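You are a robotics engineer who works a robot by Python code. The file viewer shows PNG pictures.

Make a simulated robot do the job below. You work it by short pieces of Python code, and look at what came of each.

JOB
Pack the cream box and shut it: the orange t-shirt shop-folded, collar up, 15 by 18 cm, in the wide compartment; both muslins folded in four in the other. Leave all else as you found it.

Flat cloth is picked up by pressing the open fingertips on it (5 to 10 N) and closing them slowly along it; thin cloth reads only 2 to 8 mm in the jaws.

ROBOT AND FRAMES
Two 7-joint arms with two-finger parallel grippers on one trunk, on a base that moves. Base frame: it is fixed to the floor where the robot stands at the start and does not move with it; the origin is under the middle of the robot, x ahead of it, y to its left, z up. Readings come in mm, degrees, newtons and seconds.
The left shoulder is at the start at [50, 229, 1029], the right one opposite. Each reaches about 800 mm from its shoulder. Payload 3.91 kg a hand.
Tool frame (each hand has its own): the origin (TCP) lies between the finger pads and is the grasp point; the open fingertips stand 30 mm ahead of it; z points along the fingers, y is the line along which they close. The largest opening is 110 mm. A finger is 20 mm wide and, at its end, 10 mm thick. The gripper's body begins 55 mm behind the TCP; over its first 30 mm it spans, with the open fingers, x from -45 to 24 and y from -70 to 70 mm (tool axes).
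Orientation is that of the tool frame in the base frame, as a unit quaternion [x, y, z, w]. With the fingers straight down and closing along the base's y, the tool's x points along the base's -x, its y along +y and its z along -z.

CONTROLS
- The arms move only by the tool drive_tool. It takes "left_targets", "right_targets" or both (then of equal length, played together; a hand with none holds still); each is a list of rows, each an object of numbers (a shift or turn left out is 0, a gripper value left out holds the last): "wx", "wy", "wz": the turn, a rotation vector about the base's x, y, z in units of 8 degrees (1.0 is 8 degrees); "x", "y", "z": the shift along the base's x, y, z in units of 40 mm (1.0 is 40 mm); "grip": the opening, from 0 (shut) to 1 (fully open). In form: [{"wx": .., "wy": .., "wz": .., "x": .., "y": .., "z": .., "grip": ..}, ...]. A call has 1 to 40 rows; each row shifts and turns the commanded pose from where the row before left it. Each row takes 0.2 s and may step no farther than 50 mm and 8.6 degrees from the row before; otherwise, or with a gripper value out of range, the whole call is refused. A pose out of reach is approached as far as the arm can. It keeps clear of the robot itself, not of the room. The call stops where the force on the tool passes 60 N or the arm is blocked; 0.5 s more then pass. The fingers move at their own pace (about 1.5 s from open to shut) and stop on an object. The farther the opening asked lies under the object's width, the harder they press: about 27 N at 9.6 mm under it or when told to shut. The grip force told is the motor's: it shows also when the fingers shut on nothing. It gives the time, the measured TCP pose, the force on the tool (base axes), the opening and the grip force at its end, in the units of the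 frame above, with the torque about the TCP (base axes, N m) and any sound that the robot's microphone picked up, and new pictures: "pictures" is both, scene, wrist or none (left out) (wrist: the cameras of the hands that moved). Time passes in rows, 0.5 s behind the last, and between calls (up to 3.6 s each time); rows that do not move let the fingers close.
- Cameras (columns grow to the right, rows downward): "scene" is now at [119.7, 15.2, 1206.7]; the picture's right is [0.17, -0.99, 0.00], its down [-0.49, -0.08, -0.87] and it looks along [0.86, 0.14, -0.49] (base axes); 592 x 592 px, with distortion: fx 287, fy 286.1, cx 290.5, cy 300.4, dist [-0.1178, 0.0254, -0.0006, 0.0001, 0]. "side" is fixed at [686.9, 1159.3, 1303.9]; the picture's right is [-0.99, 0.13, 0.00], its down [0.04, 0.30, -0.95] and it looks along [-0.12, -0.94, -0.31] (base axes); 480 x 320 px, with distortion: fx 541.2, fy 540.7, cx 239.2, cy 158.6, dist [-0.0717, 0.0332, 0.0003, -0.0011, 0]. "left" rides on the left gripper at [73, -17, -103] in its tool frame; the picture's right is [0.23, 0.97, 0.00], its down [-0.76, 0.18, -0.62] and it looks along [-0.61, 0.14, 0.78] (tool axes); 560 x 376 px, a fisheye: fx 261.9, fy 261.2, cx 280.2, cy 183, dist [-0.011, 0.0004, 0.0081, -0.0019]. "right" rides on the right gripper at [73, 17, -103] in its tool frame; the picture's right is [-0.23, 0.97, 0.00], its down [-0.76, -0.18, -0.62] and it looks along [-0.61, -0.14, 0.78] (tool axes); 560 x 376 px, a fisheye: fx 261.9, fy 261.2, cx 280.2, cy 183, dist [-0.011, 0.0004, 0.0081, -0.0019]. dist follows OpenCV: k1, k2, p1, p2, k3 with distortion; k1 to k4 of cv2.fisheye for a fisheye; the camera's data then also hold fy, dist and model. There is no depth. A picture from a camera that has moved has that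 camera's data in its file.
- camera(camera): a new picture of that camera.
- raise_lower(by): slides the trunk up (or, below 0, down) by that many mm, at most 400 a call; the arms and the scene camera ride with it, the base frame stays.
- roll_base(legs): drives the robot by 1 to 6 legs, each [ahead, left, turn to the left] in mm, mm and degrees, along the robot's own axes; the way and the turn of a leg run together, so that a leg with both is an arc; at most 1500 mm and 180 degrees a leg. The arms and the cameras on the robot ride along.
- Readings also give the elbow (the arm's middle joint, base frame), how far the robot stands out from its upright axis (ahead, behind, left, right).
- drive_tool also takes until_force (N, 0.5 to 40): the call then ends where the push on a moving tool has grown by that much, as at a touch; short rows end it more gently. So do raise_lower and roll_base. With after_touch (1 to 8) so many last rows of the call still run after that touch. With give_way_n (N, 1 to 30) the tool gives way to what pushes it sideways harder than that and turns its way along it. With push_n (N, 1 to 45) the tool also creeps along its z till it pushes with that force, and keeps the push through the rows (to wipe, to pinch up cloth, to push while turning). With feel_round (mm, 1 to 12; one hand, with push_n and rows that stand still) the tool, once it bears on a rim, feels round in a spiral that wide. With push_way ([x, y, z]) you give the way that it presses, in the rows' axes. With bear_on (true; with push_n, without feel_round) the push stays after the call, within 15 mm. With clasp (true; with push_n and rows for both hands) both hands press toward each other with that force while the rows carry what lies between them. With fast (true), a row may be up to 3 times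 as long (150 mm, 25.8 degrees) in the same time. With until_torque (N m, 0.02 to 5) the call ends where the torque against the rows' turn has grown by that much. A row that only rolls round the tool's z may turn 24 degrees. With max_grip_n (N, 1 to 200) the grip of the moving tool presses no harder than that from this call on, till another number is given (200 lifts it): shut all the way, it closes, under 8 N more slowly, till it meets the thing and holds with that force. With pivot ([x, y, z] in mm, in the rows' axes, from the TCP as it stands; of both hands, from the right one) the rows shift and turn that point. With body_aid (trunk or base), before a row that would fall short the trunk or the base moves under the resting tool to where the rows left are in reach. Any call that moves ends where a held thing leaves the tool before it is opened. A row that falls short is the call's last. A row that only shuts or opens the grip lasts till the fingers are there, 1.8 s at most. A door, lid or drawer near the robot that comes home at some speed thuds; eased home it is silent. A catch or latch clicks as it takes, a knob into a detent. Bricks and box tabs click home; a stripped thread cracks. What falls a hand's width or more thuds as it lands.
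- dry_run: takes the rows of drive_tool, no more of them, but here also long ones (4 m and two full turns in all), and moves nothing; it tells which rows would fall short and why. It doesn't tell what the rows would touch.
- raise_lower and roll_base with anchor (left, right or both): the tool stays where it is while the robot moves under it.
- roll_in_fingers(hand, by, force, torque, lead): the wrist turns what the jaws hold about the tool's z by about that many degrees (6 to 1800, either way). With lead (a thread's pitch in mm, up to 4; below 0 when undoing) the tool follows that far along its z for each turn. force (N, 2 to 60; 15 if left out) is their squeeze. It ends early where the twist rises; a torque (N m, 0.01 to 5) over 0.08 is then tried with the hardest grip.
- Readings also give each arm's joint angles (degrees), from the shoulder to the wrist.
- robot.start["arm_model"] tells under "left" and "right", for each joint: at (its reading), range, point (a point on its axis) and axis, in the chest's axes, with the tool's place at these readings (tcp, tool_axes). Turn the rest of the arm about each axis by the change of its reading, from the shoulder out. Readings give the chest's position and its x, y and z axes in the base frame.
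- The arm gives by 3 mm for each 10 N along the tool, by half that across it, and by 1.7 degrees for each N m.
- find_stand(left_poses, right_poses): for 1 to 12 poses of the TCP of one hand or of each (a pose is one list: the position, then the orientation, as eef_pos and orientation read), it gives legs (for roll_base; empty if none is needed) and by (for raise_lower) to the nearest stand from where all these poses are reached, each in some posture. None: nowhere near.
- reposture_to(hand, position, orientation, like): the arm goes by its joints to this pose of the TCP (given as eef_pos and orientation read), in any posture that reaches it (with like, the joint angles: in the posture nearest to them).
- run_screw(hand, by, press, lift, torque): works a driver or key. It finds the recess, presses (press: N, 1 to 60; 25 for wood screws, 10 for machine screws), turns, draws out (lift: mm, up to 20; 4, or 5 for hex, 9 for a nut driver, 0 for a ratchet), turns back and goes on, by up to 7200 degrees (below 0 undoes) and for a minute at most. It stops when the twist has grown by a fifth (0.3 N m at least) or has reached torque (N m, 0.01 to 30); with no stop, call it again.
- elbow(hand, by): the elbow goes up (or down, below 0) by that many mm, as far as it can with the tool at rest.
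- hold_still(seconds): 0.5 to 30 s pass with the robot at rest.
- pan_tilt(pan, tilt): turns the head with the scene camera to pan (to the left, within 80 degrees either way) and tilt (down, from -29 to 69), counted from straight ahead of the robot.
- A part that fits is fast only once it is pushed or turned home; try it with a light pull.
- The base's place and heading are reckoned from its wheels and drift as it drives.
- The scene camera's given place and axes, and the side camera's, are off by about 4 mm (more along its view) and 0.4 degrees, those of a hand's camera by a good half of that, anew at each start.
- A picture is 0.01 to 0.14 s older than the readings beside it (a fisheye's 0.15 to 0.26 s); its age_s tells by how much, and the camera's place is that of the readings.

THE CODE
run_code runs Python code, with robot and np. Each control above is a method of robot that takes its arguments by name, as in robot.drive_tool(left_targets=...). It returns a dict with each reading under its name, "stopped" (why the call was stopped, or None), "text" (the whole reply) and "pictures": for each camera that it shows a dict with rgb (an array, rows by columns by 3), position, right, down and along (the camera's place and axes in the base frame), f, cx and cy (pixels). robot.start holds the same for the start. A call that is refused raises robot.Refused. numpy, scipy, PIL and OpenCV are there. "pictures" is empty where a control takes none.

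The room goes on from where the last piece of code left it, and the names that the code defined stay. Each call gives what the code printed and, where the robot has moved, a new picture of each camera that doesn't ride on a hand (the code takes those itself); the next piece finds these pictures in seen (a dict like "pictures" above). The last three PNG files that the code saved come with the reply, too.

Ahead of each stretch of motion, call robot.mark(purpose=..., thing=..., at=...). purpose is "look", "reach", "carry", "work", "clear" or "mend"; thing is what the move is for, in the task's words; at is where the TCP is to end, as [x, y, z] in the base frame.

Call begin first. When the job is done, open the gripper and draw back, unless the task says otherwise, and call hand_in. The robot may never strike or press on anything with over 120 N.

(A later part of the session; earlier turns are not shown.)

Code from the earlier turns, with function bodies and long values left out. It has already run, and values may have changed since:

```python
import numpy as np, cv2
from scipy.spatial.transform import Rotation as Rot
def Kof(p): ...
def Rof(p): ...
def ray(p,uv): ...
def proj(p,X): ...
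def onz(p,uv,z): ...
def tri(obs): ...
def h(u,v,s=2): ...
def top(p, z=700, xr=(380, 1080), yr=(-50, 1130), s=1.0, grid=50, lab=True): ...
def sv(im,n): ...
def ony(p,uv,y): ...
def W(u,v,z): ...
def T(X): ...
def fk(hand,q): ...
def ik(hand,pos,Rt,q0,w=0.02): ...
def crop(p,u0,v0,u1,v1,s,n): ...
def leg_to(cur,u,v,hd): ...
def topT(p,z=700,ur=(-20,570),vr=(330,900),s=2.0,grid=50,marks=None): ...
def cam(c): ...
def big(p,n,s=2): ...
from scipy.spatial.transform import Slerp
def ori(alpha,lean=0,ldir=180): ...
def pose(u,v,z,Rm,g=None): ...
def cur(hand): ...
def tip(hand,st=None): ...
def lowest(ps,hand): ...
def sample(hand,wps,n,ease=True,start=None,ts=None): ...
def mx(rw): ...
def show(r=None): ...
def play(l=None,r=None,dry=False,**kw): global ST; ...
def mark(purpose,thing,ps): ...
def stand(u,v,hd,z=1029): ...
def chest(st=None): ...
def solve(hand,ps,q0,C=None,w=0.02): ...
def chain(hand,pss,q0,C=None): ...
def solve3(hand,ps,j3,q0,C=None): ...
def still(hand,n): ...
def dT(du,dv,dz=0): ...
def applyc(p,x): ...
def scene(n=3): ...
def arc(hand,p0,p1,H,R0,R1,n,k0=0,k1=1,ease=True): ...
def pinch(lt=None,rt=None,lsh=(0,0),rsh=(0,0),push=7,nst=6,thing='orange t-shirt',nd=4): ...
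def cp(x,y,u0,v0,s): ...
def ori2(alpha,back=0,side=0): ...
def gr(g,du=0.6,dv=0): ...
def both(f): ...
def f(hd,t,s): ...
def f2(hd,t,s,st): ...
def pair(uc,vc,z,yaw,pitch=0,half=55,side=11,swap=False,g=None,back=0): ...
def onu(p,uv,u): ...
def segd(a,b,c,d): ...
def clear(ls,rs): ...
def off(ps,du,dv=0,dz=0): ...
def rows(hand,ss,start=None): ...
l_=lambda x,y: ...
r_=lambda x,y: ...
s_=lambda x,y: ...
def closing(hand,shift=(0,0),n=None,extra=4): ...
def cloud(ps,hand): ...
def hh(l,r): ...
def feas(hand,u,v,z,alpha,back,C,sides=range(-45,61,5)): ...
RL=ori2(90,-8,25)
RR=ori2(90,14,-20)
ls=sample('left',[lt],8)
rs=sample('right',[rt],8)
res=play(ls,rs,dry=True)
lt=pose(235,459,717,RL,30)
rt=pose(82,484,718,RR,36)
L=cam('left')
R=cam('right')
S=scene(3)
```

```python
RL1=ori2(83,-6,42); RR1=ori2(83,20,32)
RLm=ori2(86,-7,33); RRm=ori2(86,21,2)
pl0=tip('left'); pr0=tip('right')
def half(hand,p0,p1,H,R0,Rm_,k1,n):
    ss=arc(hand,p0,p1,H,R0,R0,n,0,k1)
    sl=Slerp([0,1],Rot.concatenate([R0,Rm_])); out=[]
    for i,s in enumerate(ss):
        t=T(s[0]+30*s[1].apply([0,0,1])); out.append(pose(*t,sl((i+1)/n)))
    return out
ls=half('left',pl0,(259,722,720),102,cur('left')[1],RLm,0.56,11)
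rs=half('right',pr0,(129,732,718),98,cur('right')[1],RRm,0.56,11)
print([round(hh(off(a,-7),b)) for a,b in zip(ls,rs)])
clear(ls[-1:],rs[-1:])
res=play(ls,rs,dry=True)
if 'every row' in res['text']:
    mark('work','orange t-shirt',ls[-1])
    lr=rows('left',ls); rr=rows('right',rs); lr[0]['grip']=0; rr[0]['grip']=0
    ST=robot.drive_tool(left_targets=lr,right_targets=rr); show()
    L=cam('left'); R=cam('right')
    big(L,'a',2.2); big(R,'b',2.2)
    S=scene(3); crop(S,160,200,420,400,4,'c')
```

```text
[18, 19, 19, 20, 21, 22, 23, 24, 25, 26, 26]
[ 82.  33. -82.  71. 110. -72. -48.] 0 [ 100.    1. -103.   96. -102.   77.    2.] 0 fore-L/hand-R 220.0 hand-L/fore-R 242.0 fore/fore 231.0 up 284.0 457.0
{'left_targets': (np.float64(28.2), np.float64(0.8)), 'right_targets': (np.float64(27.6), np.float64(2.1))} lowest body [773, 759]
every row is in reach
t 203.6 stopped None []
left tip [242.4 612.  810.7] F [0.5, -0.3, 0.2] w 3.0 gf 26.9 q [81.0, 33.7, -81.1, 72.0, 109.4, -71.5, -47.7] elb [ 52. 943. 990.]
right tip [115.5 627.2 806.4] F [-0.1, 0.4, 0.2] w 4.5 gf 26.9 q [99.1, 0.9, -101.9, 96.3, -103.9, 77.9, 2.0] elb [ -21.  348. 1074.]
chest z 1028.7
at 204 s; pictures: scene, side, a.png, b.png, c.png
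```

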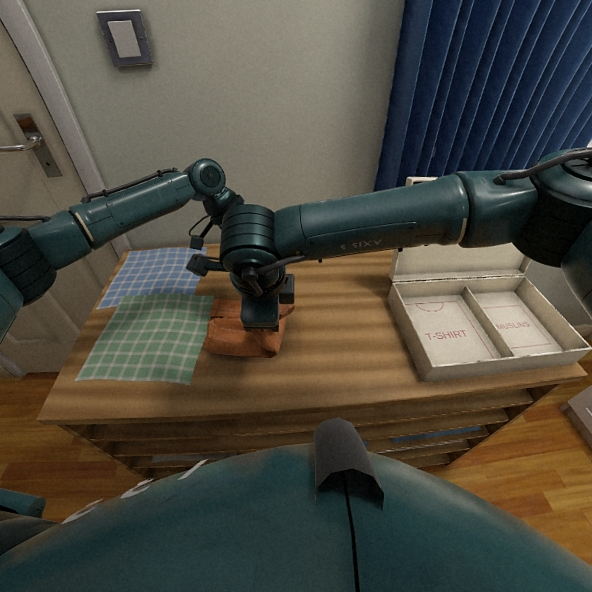

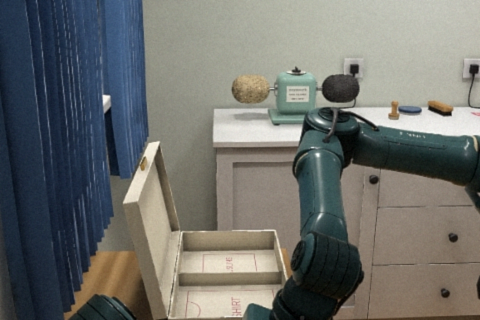

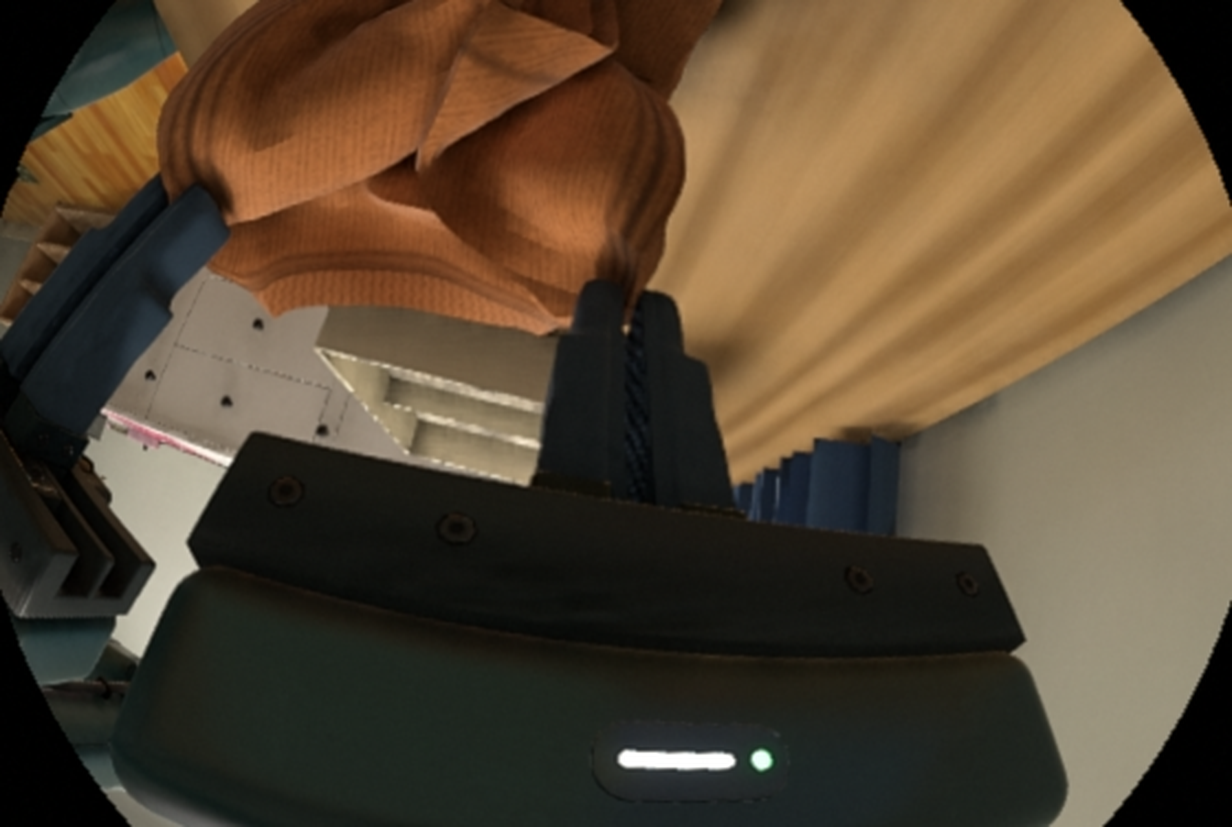

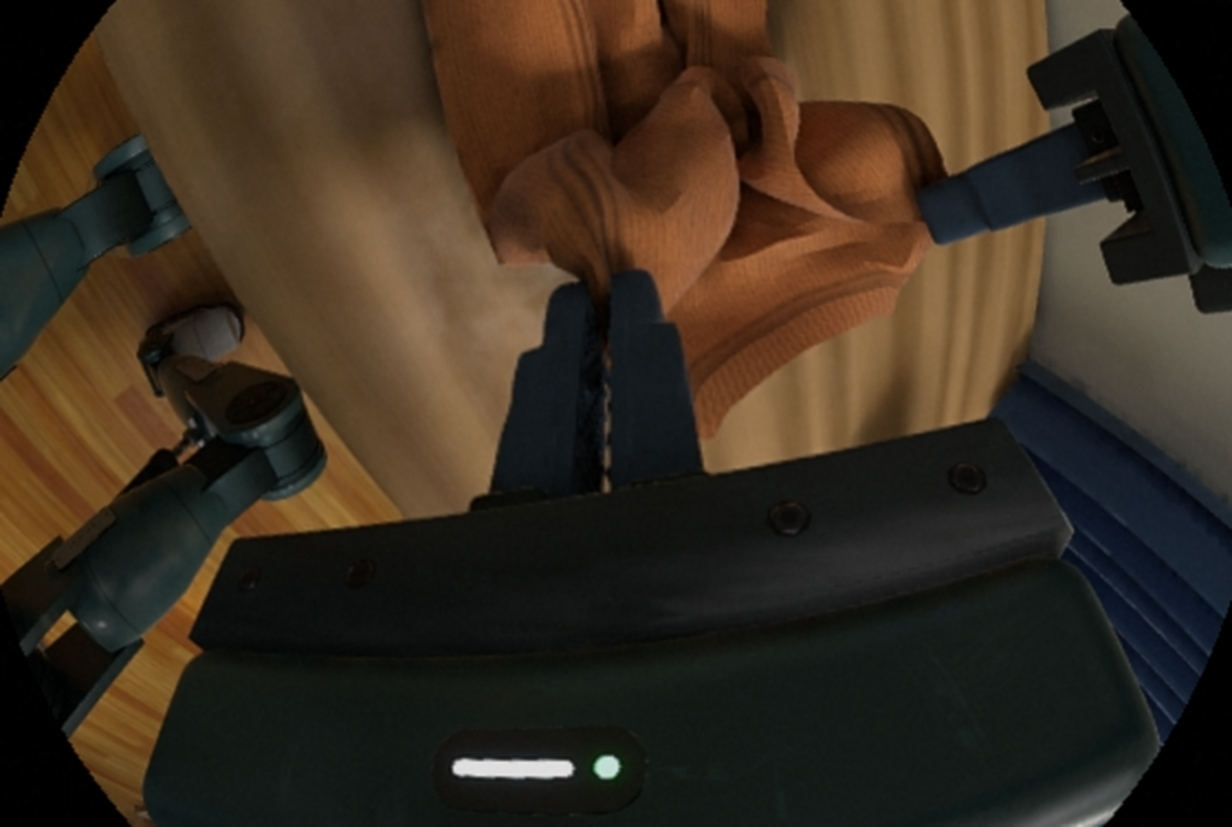

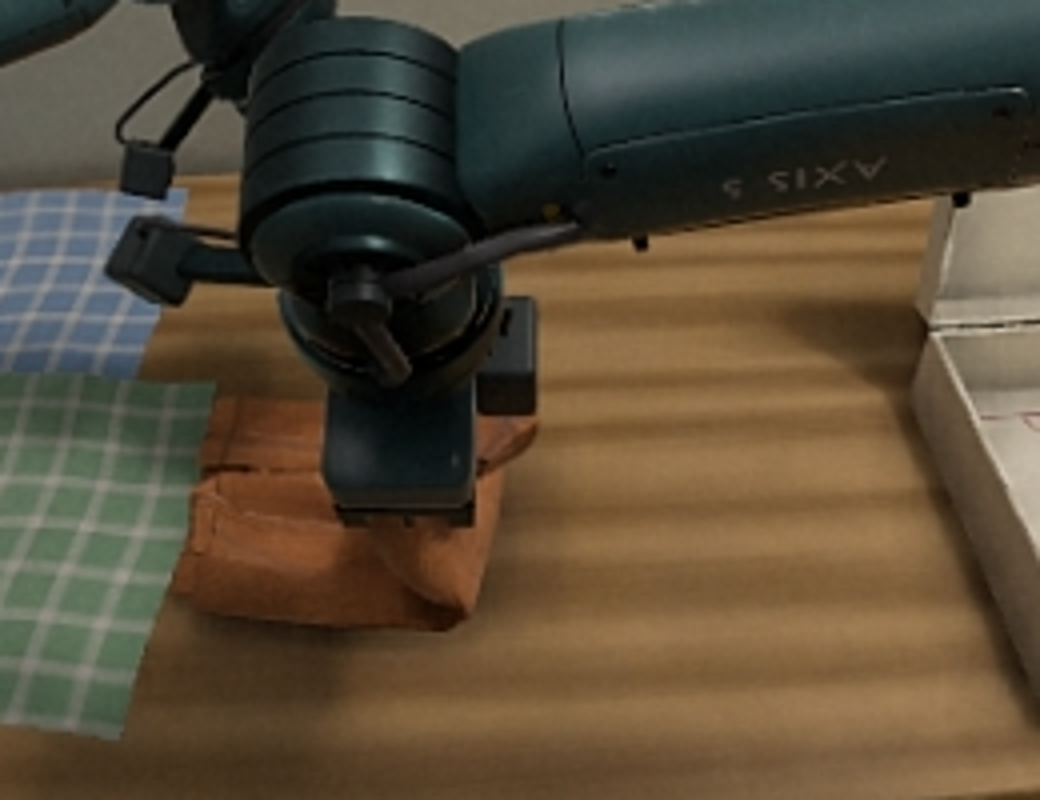

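```python
for b in [(-330,760,0),(-330,750,0),(-330,770,-3),(-330,745,2)]:
    C=stand(*b); print(b)
    chain('left',[cur('left'),pose(259,722,720,RL1)],ST['left_joint angles'],C)
    chain('right',[cur('right'),pose(129,732,718,ori2(83,20,40)),pose(135,780,712,ori2(83,20,30)),pose(262,735,702,ori2(83,-8,-25))],ST['right_joint angles'],C)
print(ST['robot x, y, heading'], [l for l in ST['text'].split('\n') if 'stands' in l or 'out' in l])
```

```text
(-330, 760, 0)
left [ 84. -13. -81.  24. 110. -75. -59.] err 0.1 elb [  16.  898. 1003.] wrist [266. 732. 994.] d 605
left [ 71.   7. -77.  40. 112. -67. -75.] err 0.0 elb [  15. 1009.  932.] wrist [276. 869. 883.] d 587
right [ 103.   39. -108.  121. -108.   76.    0.] err 0.0 elb [ -32.  351. 1079.] wrist [  36.  636. 1011.] d 333
right [  87.  -11. -117.   73. -105.  103.   10.] err 0.0 elb [  20.  607. 1006.] wrist [ 71. 873. 876.] d 514
right [  87.  -13. -113.   71. -106.   97.    9.] err 0.0 elb [  18.  616. 1004.] wrist [ 70. 890. 891.] d 520
right [ 74.   6. -80.  34. -79.  77. -58.] err 0.0 elb [ 20. 519. 948.] wrist [290. 642. 899.] d 595
(-330, 750, 0)
left [ 84. -10. -82.  29. 110. -75. -57.] err 0.0 elb [  20.  905. 1001.] wrist [266. 732. 994.] d 600
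left [ 71.   9. -77.  41. 112. -67. -75.] err 0.0 elb [  14. 1007.  932.] wrist [276. 869. 883.] d 586
right [ 103.   37. -108.  121. -108.   77.    1.] err 0.0 elb [ -26.  350. 1080.] wrist [  36.  636. 1011.] d 336
right [  87.  -13. -117.   71. -104.  104.    9.] err 0.0 elb [  18.  607. 1004.] wrist [ 71. 873. 876.] d 521
right [  86.  -14. -113.   68. -106.   97.    8.] err 0.0 elb [  14.  616. 1002.] wrist [ 70. 890. 891.] d 527
right [ 74.   4. -80.  33. -79.  77. -58.] err 0.0 elb [ 20. 519. 949.] wrist [290. 642. 899.] d 597
(-330, 770, -3)
left [ 84.  -8. -82.  32. 109. -73. -54.] err 0.0 elb [  32.  920. 1000.] wrist [266. 732. 994.] d 597
left [ 70.  12. -78.  46. 111. -65. -71.] err 0.0 elb [  25. 1027.  930.] wrist [276. 869. 883.] d 578
right [ 103.   37. -107.  119. -108.   75.   -3.] err 0.0 elb [ -47.  355. 1080.] wrist [  36.  636. 1011.] d 342
right [  87.  -13. -117.   72. -105.  103.    8.] err 0.0 elb [  10.  609. 1006.] wrist [ 71. 873. 876.] d 517
right [  87.  -15. -114.   70. -107.   96.    7.] err 0.0 elb [   7.  619. 1004.] wrist [ 70. 890. 891.] d 523
right [ 75.  -1. -80.  24. -79.  79. -64.] err 0.1 elb [  9. 549. 954.] wrist [290. 642. 899.] d 605
(-330, 745, 2)
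left [ 84. -15. -81.  22. 110. -76. -61.] err 0.1 elb [   8.  886. 1004.] wrist [266. 732. 994.] d 606
left [ 71.   5. -77.  36. 112. -69. -78.] err 0.0 elb [  7. 993. 934.] wrist [276. 869. 883.] d 593
right [ 103.   39. -108.  122. -108.   77.    3.] err 0.0 elb [ -17.  348. 1080.] wrist [  36.  636. 1011.] d 330
right [  87.  -11. -117.   72. -104.  104.   11.] err 0.0 elb [  25.  605. 1004.] wrist [ 71. 873. 876.] d 517
right [  86.  -13. -113.   70. -106.   97.    9.] err 0.0 elb [  22.  615. 1003.] wrist [ 70. 890. 891.] d 524
right [ 74.   8. -80.  38. -80.  76. -55.] err 0.0 elb [ 27. 504. 947.] wrist [290. 642. 899.] d 590
[157.1, 663.0, -16.0] ["left joints allow a turn about the tool's z of: [120.0, -240.0]", "right joints allow a turn about the tool's z of: [190.0, -170.0]", 'stands out: [620.0, 300.0, 450.0, 300.0]']
at 204 s; pictures: none, as the robot has not moved
```

```python
leg=leg_to(ST['robot x, y, heading'],-331,758,-2); print(leg)
mark('work','orange t-shirt',cur('left'))
ST=robot.roll_base(legs=[leg],anchor='both'); show(); print(ST['robot x, y, heading'],T(ST['robot x, y, heading'][:2]))
S=scene(3); big(S,'a',2)
sv(topT(S,702,(0,560),(340,1100),1.6,20),'b')
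R=cam('right'); big(R,'c',2)
```

```text
[-15.234739694168141, 130.06224817222596, 8.7]
t 207.5 stopped None []
left tip [242.7 606.5 810.9] F [0.7, -0.2, 0.0] w 3.0 gf 27.0 q [83.9, -6.6, -81.8, 33.3, 108.8, -73.6, -54.9] elb [ 32. 912. 999.]
right tip [115.7 623.2 805.5] F [-0.5, 1.3, 0.3] w 4.5 gf 26.9 q [101.7, 35.1, -106.6, 118.7, -108.1, 76.5, -0.7] elb [ -37.  349. 1077.]
chest z 1029.2
[169.2, 790.0, -7.6] [-329.92735127  754.75120595]
at 208 s; pictures: scene, side, a.png, b.png, c.png
```

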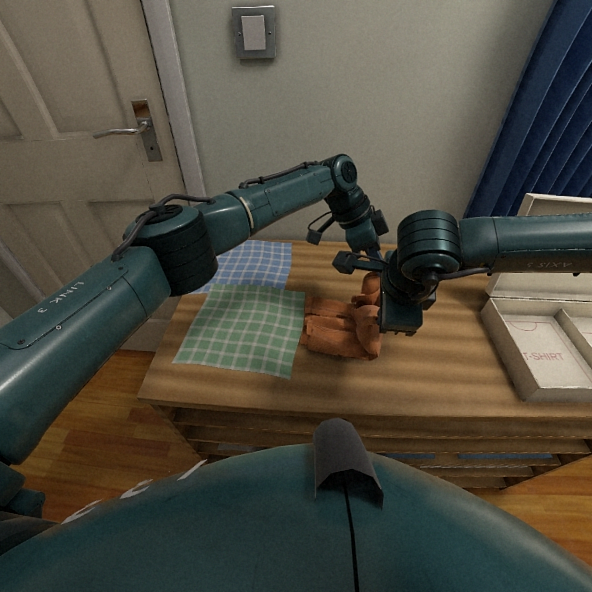

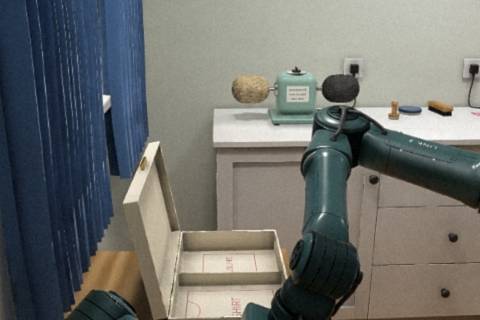

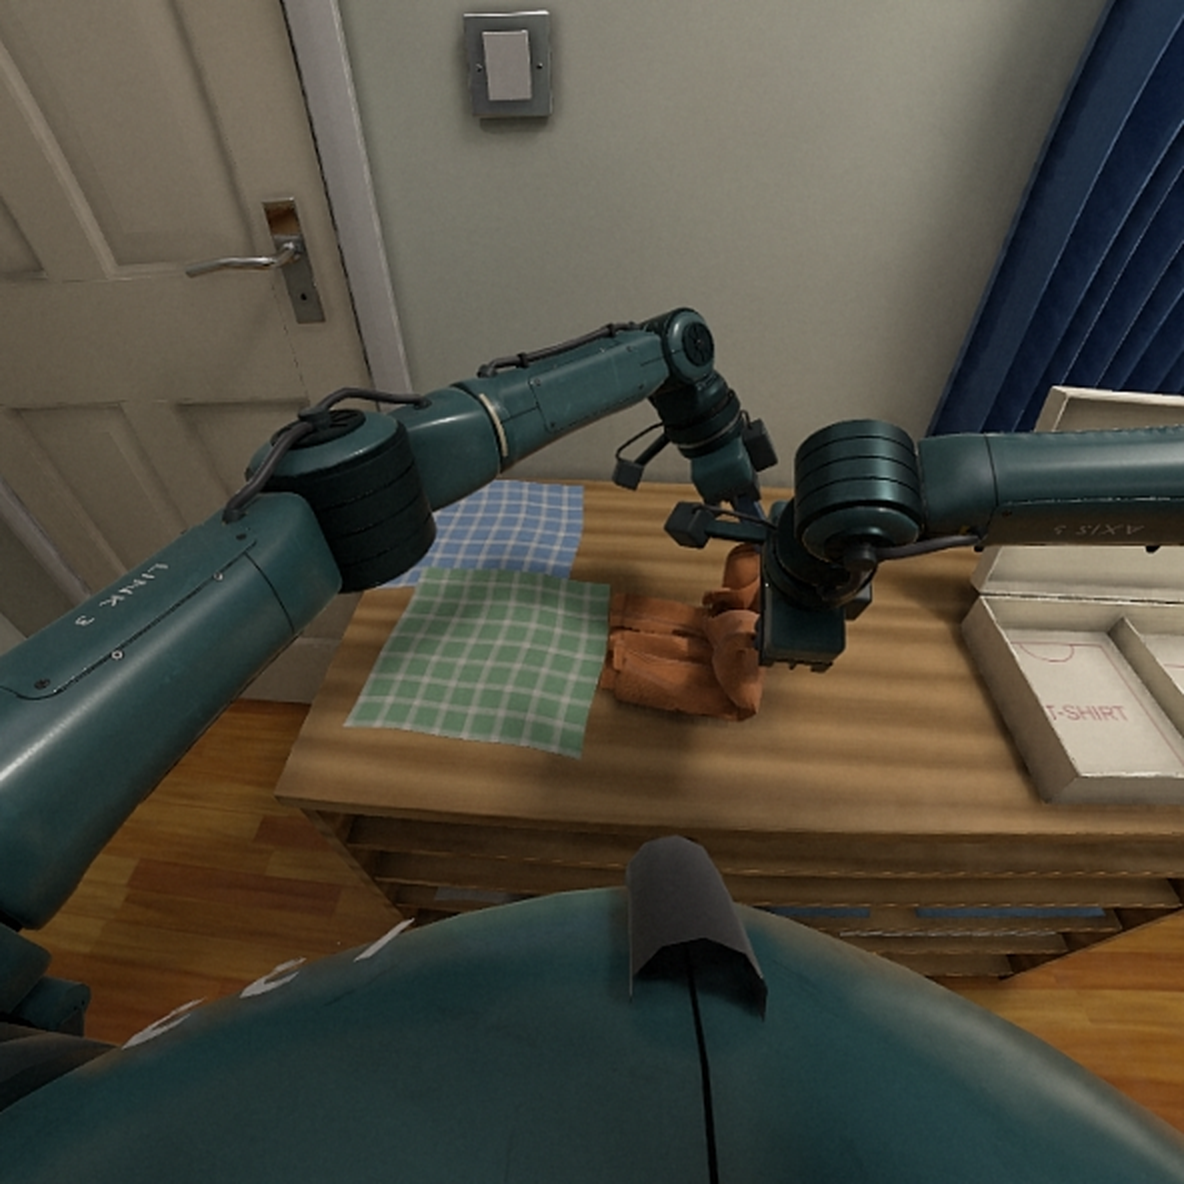

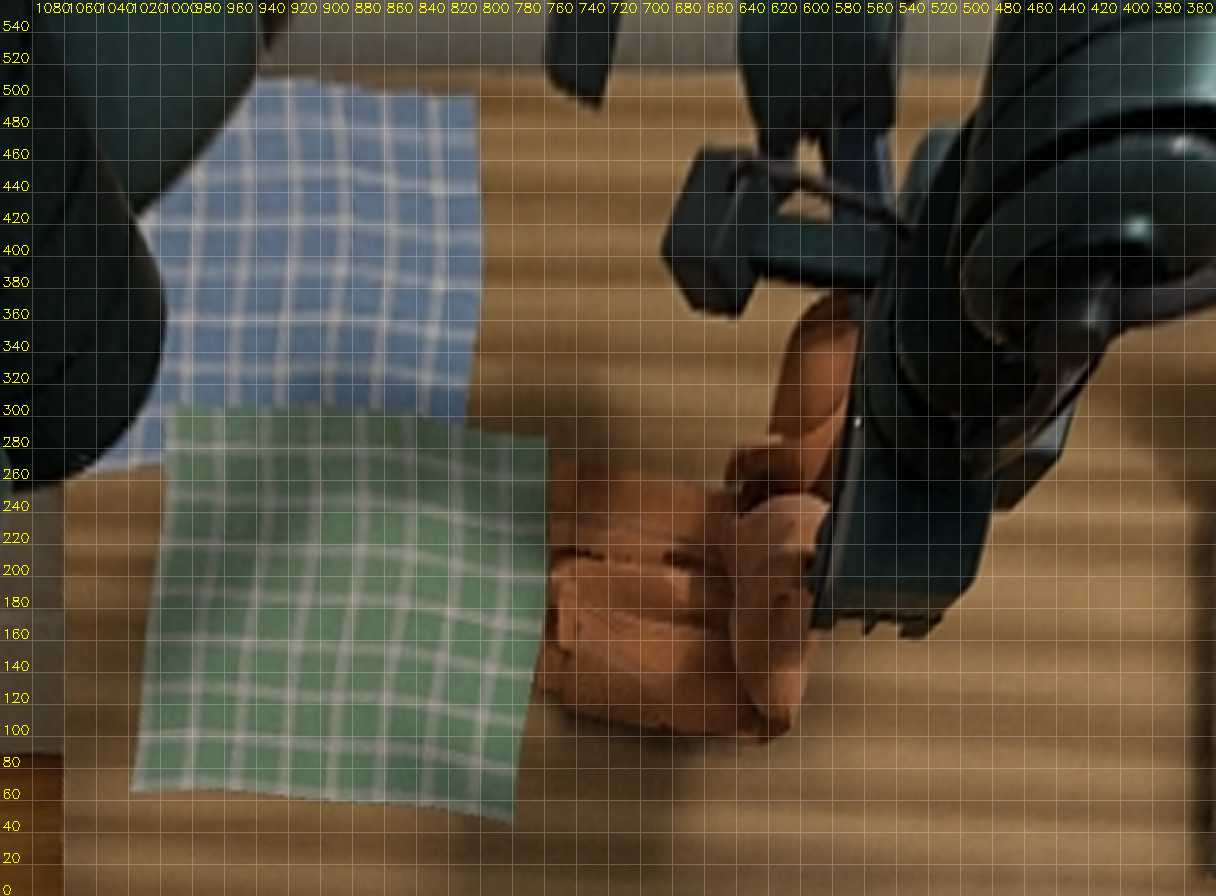

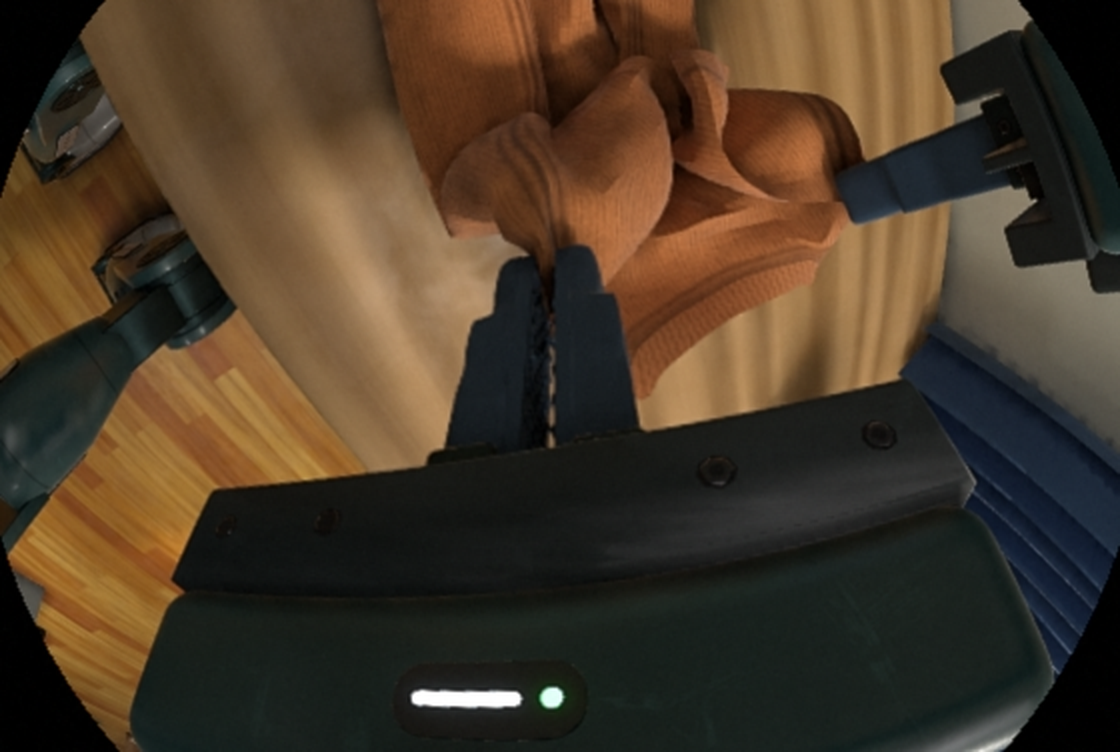

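```python
RL1=ori2(84,-6,48); RR1=ori2(84,20,42)
def curve(hand,p1,R1,bulge,n):
    p0=tip(hand); p1=np.array(p1,float); sl=Slerp([0,1],Rot.concatenate([cur(hand)[1],R1])); out=[]
    for i in range(1,n+1):
        k=i/n; ke=k-0.5*np.sin(2*np.pi*k)/(2*np.pi)
        p=p0+(p1-p0)*ke+np.array(bulge)*np.sin(np.pi*ke)
        out.append(pose(*p,sl(min(1,1-(1-k)**1.3))))
    return out
ls=curve('left',(256,708,737),RL1,(0,10,14),10)
rs=curve('right',(128,700,736),RR1,(0,7,10),10)
print([round(hh(off(a,-7),b)) for a,b in zip(ls,rs)])
clear(ls[-1:],rs[-1:])
res=play(ls,rs,dry=True)
if 'every row' in res['text']:
    mark('work','orange t-shirt',ls[-1])
    play(ls,rs)
    L=cam('left'); R=cam('right')
    sv(np.vstack([cv2.resize(L['rgb'],None,fx=1.8,fy=1.8,interpolation=cv2.INTER_CUBIC),cv2.resize(R['rgb'],None,fx=1.8,fy=1.8,interpolation=cv2.INTER_CUBIC)]),'a')
    S=scene(3); crop(S,240,240,440,400,5,'b')
    sv(topT(S,705,(40,340),(540,860),3,20),'c')
```

```text
[24, 22, 20, 19, 16, 14, 12, 11, 9, 8]
[ 68.  15. -74.  49. 114. -64. -72.] 0 [  90.  -10. -117.   76. -104.  105.    8.] 0 fore-L/hand-R 127.0 hand-L/fore-R 199.0 fore/fore 127.0 up 192.0 385.0
{'left_targets': (np.float64(19.5), np.float64(2.0)), 'right_targets': (np.float64(17.5), np.float64(5.1))} lowest body [745, 753]
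every row is in reach
{'left_targets': (np.float64(19.5), np.float64(2.0)), 'right_targets': (np.float64(17.5), np.float64(5.1))} lowest body [745, 753]
t 210.0 stopped None []
left tip [256.1 708.2 736.5] F [0.7, -0.5, 0.5] w 3.0 gf 26.8 q [68.4, 14.6, -74.0, 48.8, 114.1, -64.1, -72.0] elb [  18. 1028.  922.]
right tip [127.4 699.5 736.4] F [-0.1, 2.4, 0.5] w 4.3 gf 27.2 q [90.9, -10.6, -118.3, 76.2, -102.6, 103.7, 8.5] elb [  14.  585. 1025.]
chest z 1029.3
wall s 9.8
at 210 s; pictures: scene, side, a.png, b.png, c.png
```

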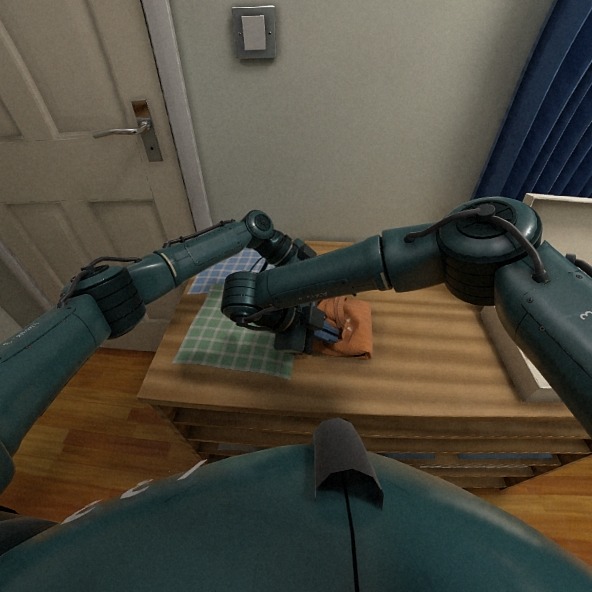

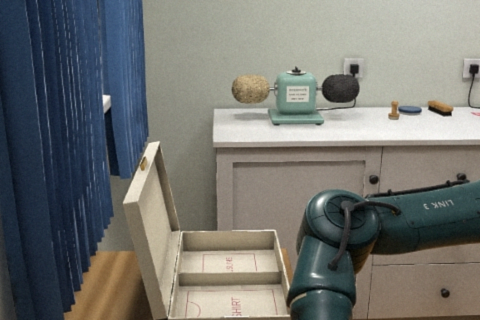

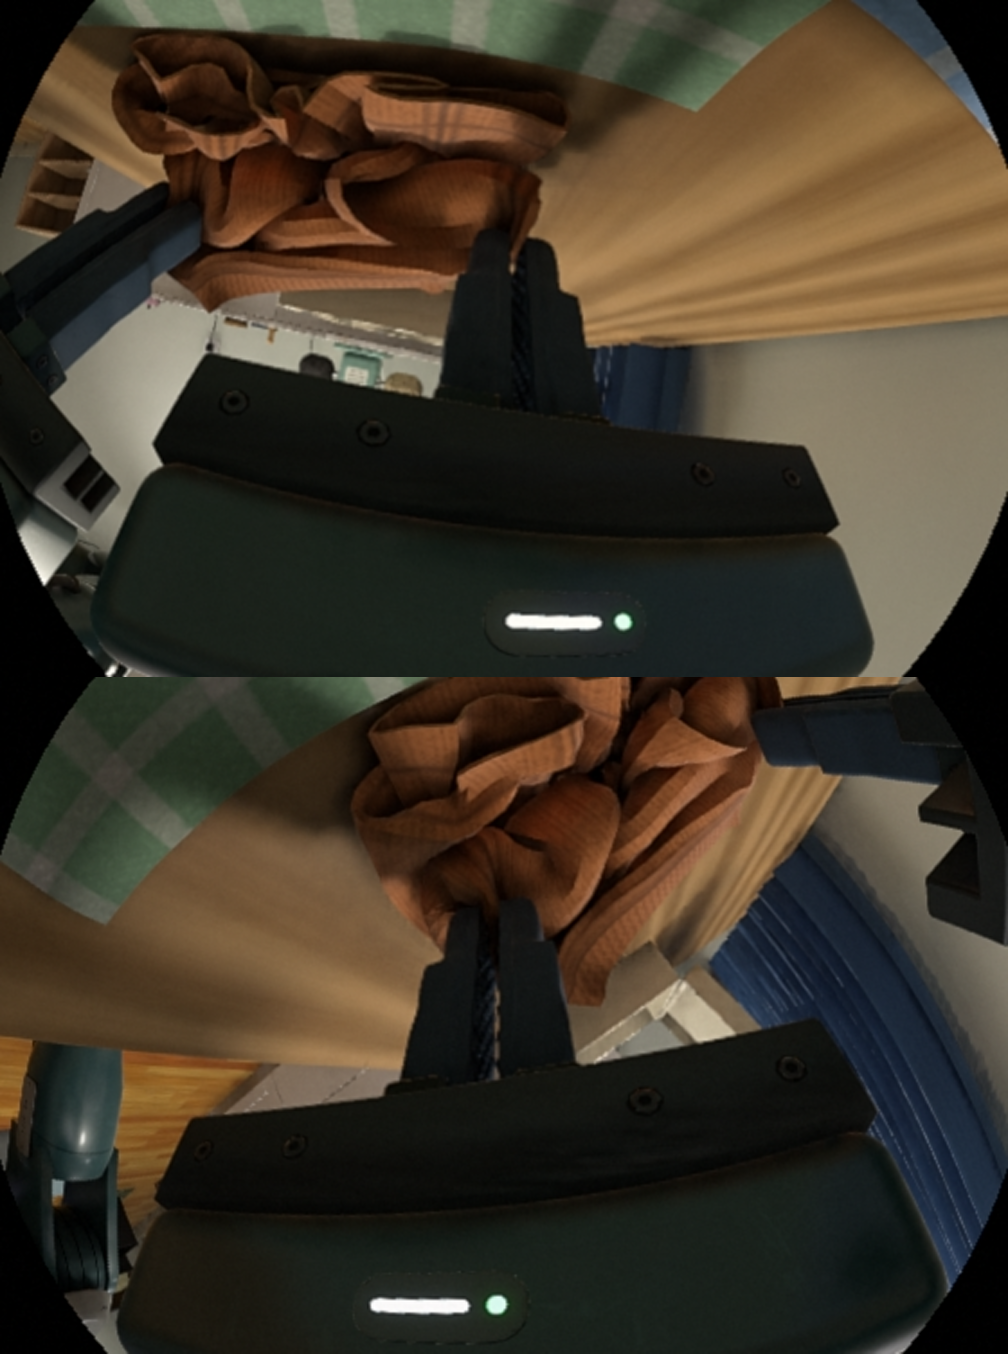

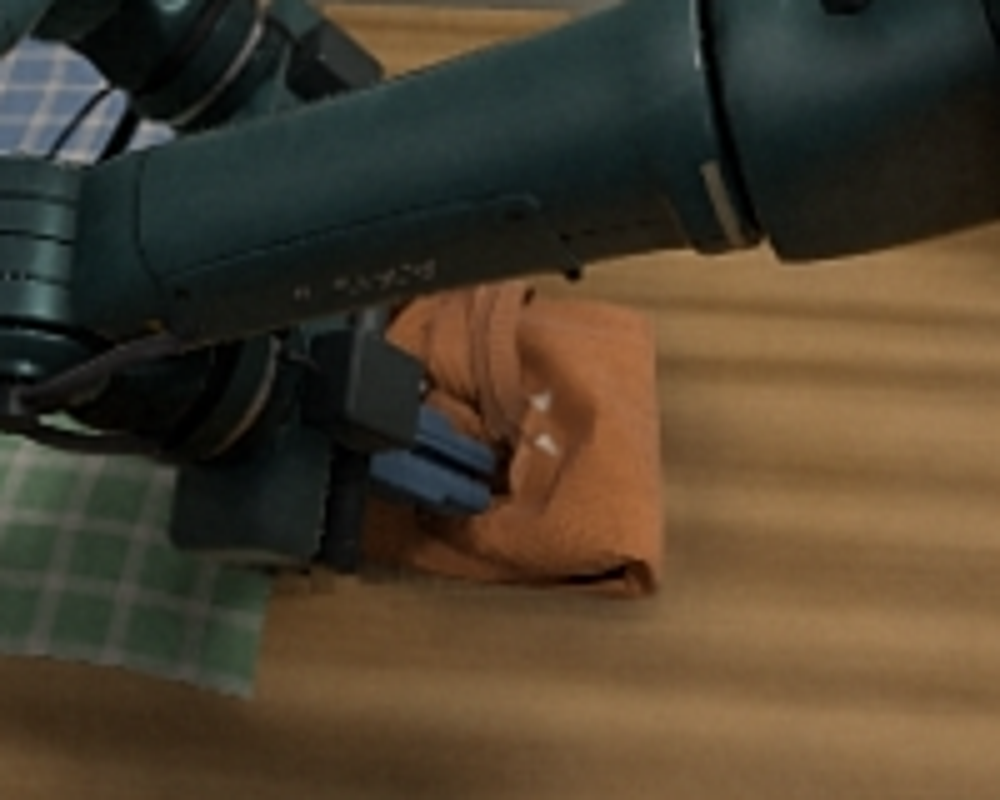

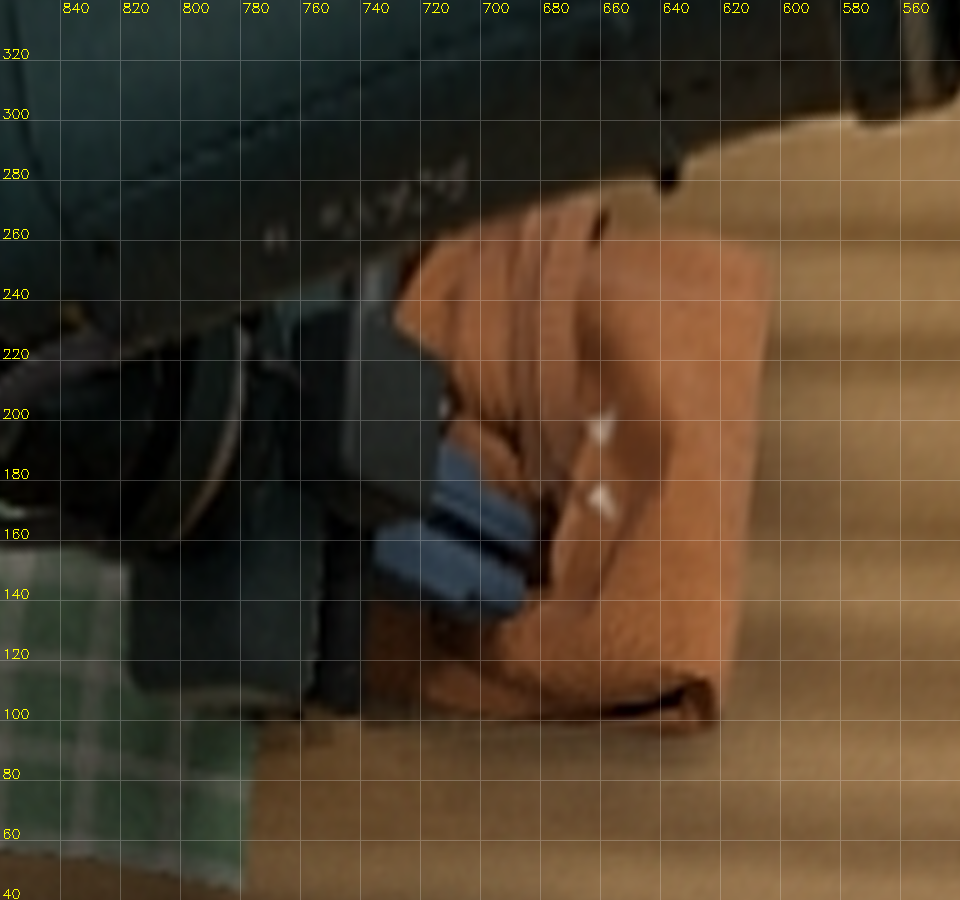

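```python
lw=[pose(256.5,712,733,RL1,12),pose(258,728,731,RL1,20),pose(264,770,731,ori2(84,-6,45),22),pose(270,812,742,ori2(84,-6,40),22)]
rw=[pose(128.5,704,735,RR1,12),pose(130,720,735,ori2(84,20,40),20),pose(136,762,737,ori2(84,20,33),22),pose(140,806,748,ori2(84,20,24),22)]
ts=[.22,.42,.72,1]
ls=sample('left',lw,13,ease=False,ts=ts); rs=sample('right',rw,13,ease=False,ts=ts)
print([round(hh(off(a,-7),b)) for a,b in zip(ls,rs)])
clear(ls[-1:],rs[-1:])
res=play(ls,rs,dry=True)
def two(n='a',s=1.8):
    global L,R
    L=cam('left'); R=cam('right')
    sv(np.vstack([cv2.resize(p['rgb'],None,fx=s,fy=s,interpolation=cv2.INTER_CUBIC) for p in (L,R)]),n)
if 'every row' in res['text']:
    mark('clear','orange t-shirt',ls[-1])
    play(ls,rs)
    two()
    S=scene(3); crop(S,240,240,440,400,5,'b')
    sv(topT(S,715,(40,340),(540,860),3,20),'c')
```

```text
[9, 9, 9, 10, 11, 12, 13, 13, 13, 13, 14, 15, 17]
[ 72.  23. -76.  50. 113. -73. -75.] 0 [  91.  -17. -110.   68. -103.   94.    4.] 0 fore-L/hand-R 140.0 hand-L/fore-R 223.0 fore/fore 140.0 up 187.0 430.0
{'left_targets': (np.float64(12.3), np.float64(1.4)), 'right_targets': (np.float64(12.2), np.float64(2.5))} lowest body [739, 752]
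every row is in reach
{'left_targets': (np.float64(12.3), np.float64(1.4)), 'right_targets': (np.float64(12.2), np.float64(2.5))} lowest body [739, 752]
t 213.2 stopped None []
left tip [270.  812.8 742.5] F [0.5, -0.2, 0.0] w 22.2 gf 0.1 q [72.0, 23.5, -75.6, 49.7, 112.2, -72.7, -74.6] elb [  14. 1075.  944.]
right tip [140.6 806.3 748. ] F [-1.0, 1.6, 0.4] w 21.9 gf 0.1 q [90.9, -16.7, -109.9, 67.9, -103.3, 93.7, 3.3] elb [   6.  617. 1028.]
chest z 1030.0
wall s 8.9
at 213 s; pictures: scene, side, a.png, b.png, c.png
```

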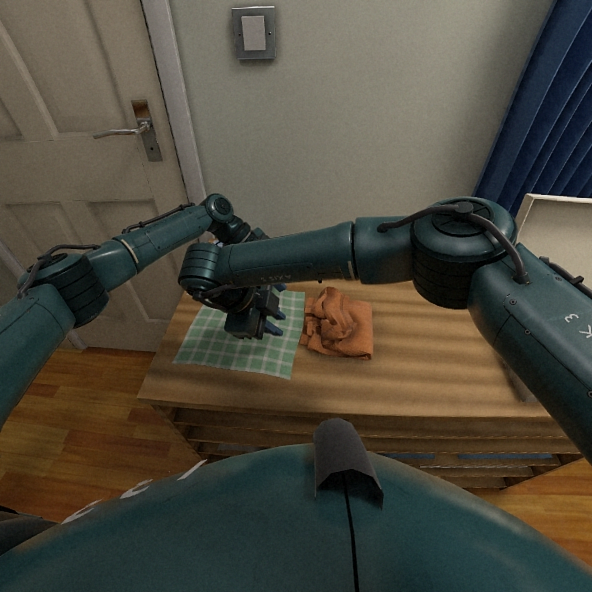

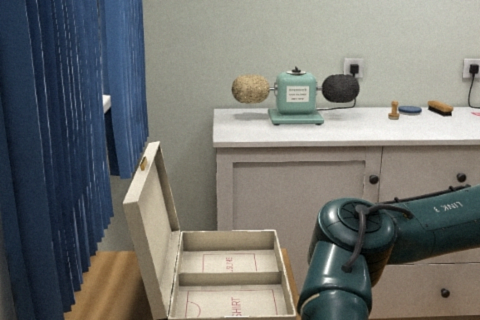

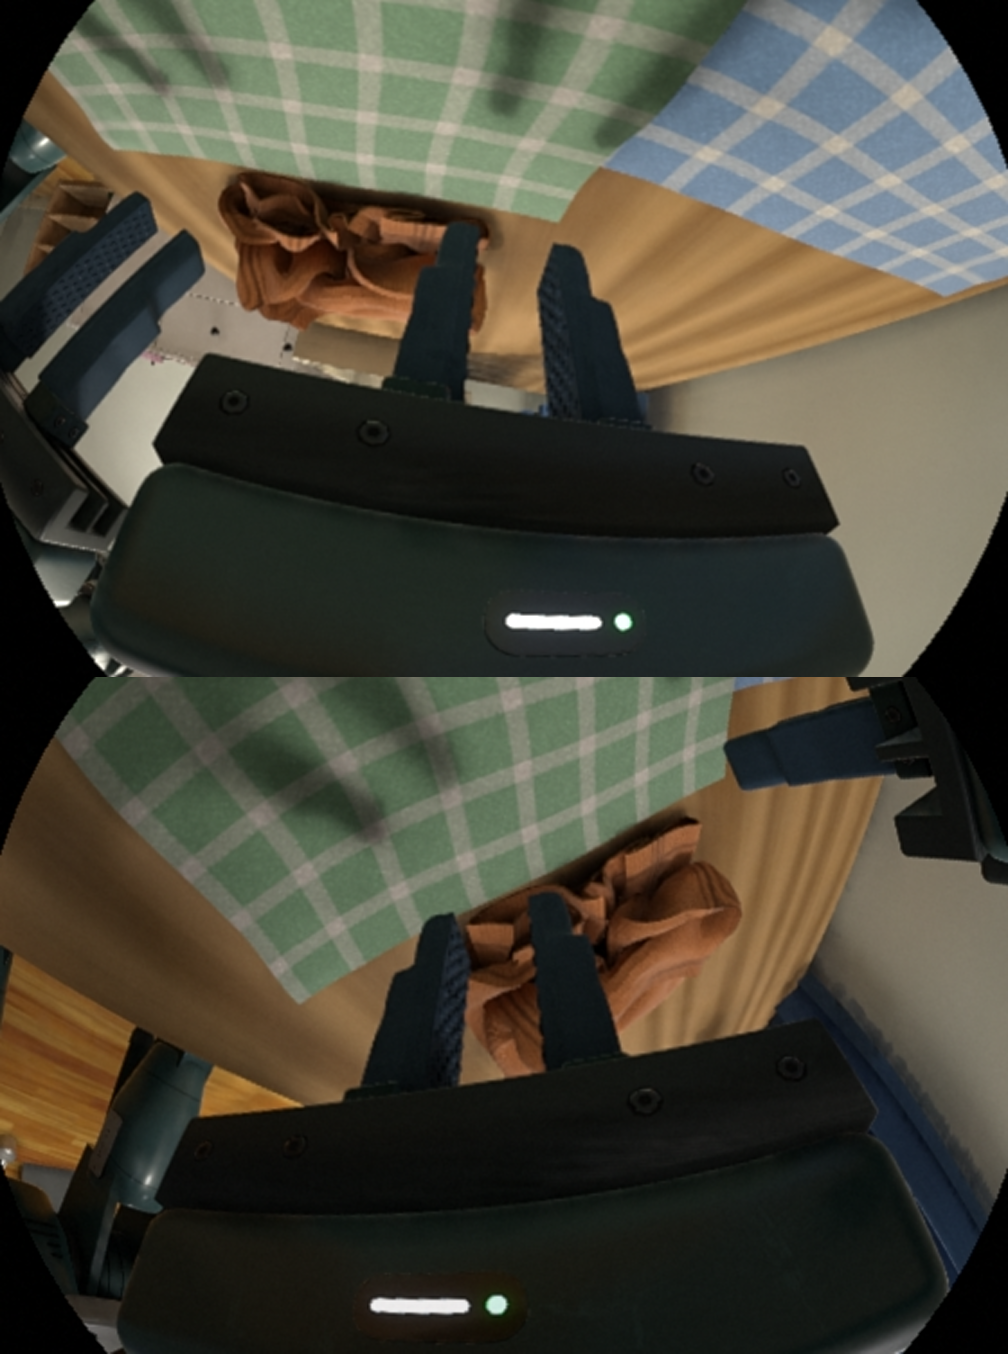

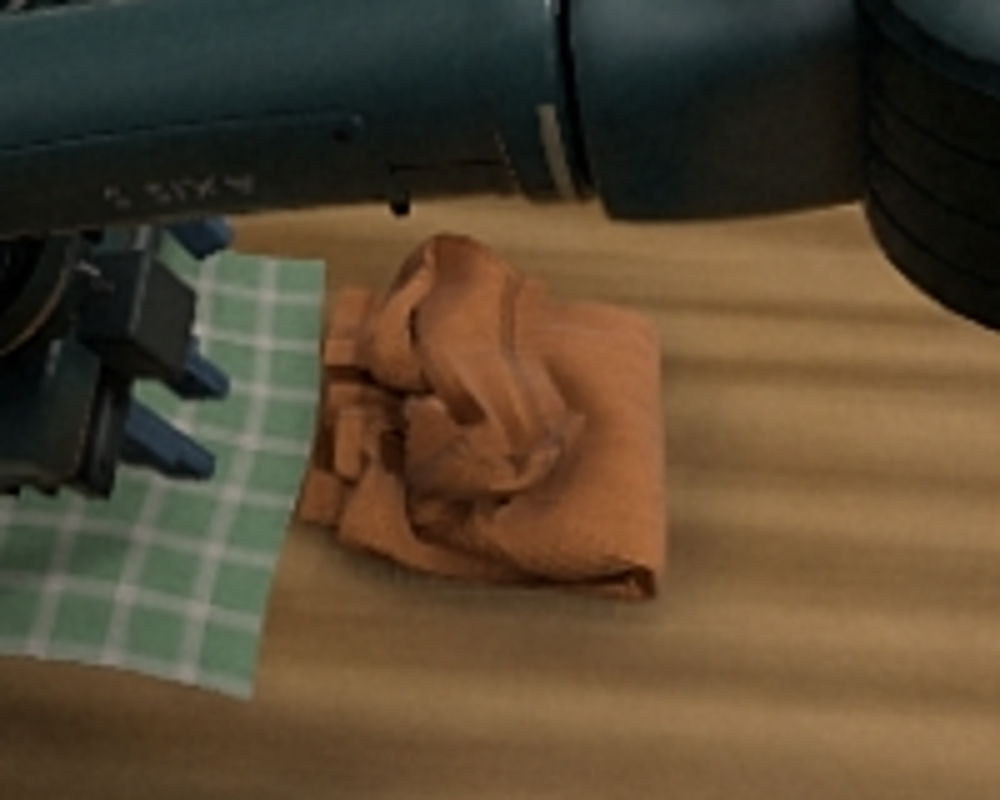

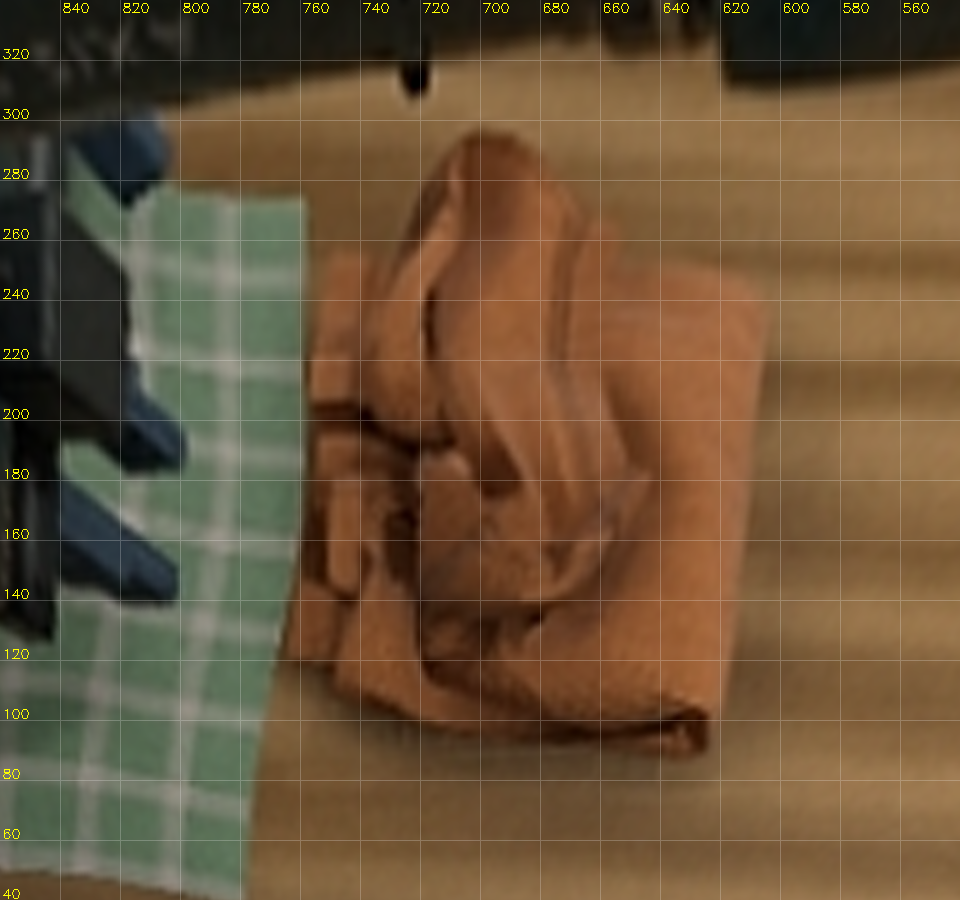

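```python
def tT(obs):
    X,e=tri(obs); print(T(X).round(1),e); return T(X)
tT([(S,cp(585,418,240,240,5)),(L,h(305,328,1.8))])
tT([(S,cp(452,235,240,240,5)),(R,h(738,915-677,1.8)),(L,h(480,330,1.8))])
tT([(S,cp(452,235,240,240,5)),(R,h(738,915-677,1.8))])
crop(L,100,80,300,200,6,'a'); crop(R,230,60,430,230,6,'b')
print(T(S['position']),T(L['position']),T(R['position']))
```

```text
[148.2 651.9 755.6] [[0.5, -1.1], [-1.1, -1.7]]
[266.2 700.1 742. ] [[-0.1, -0.3], [2.0, 2.0], [-0.4, -3.4]]
[266.9 699.6 739.2] [[0.0, 0.4], [0.8, 0.1]]
[-226.60574593  758.37075296 1184.81676603] [266.92366801 955.03897588 797.7       ] [132.68635622 925.41273542 842.7       ]
at 213 s; pictures: a.png, b.png
```

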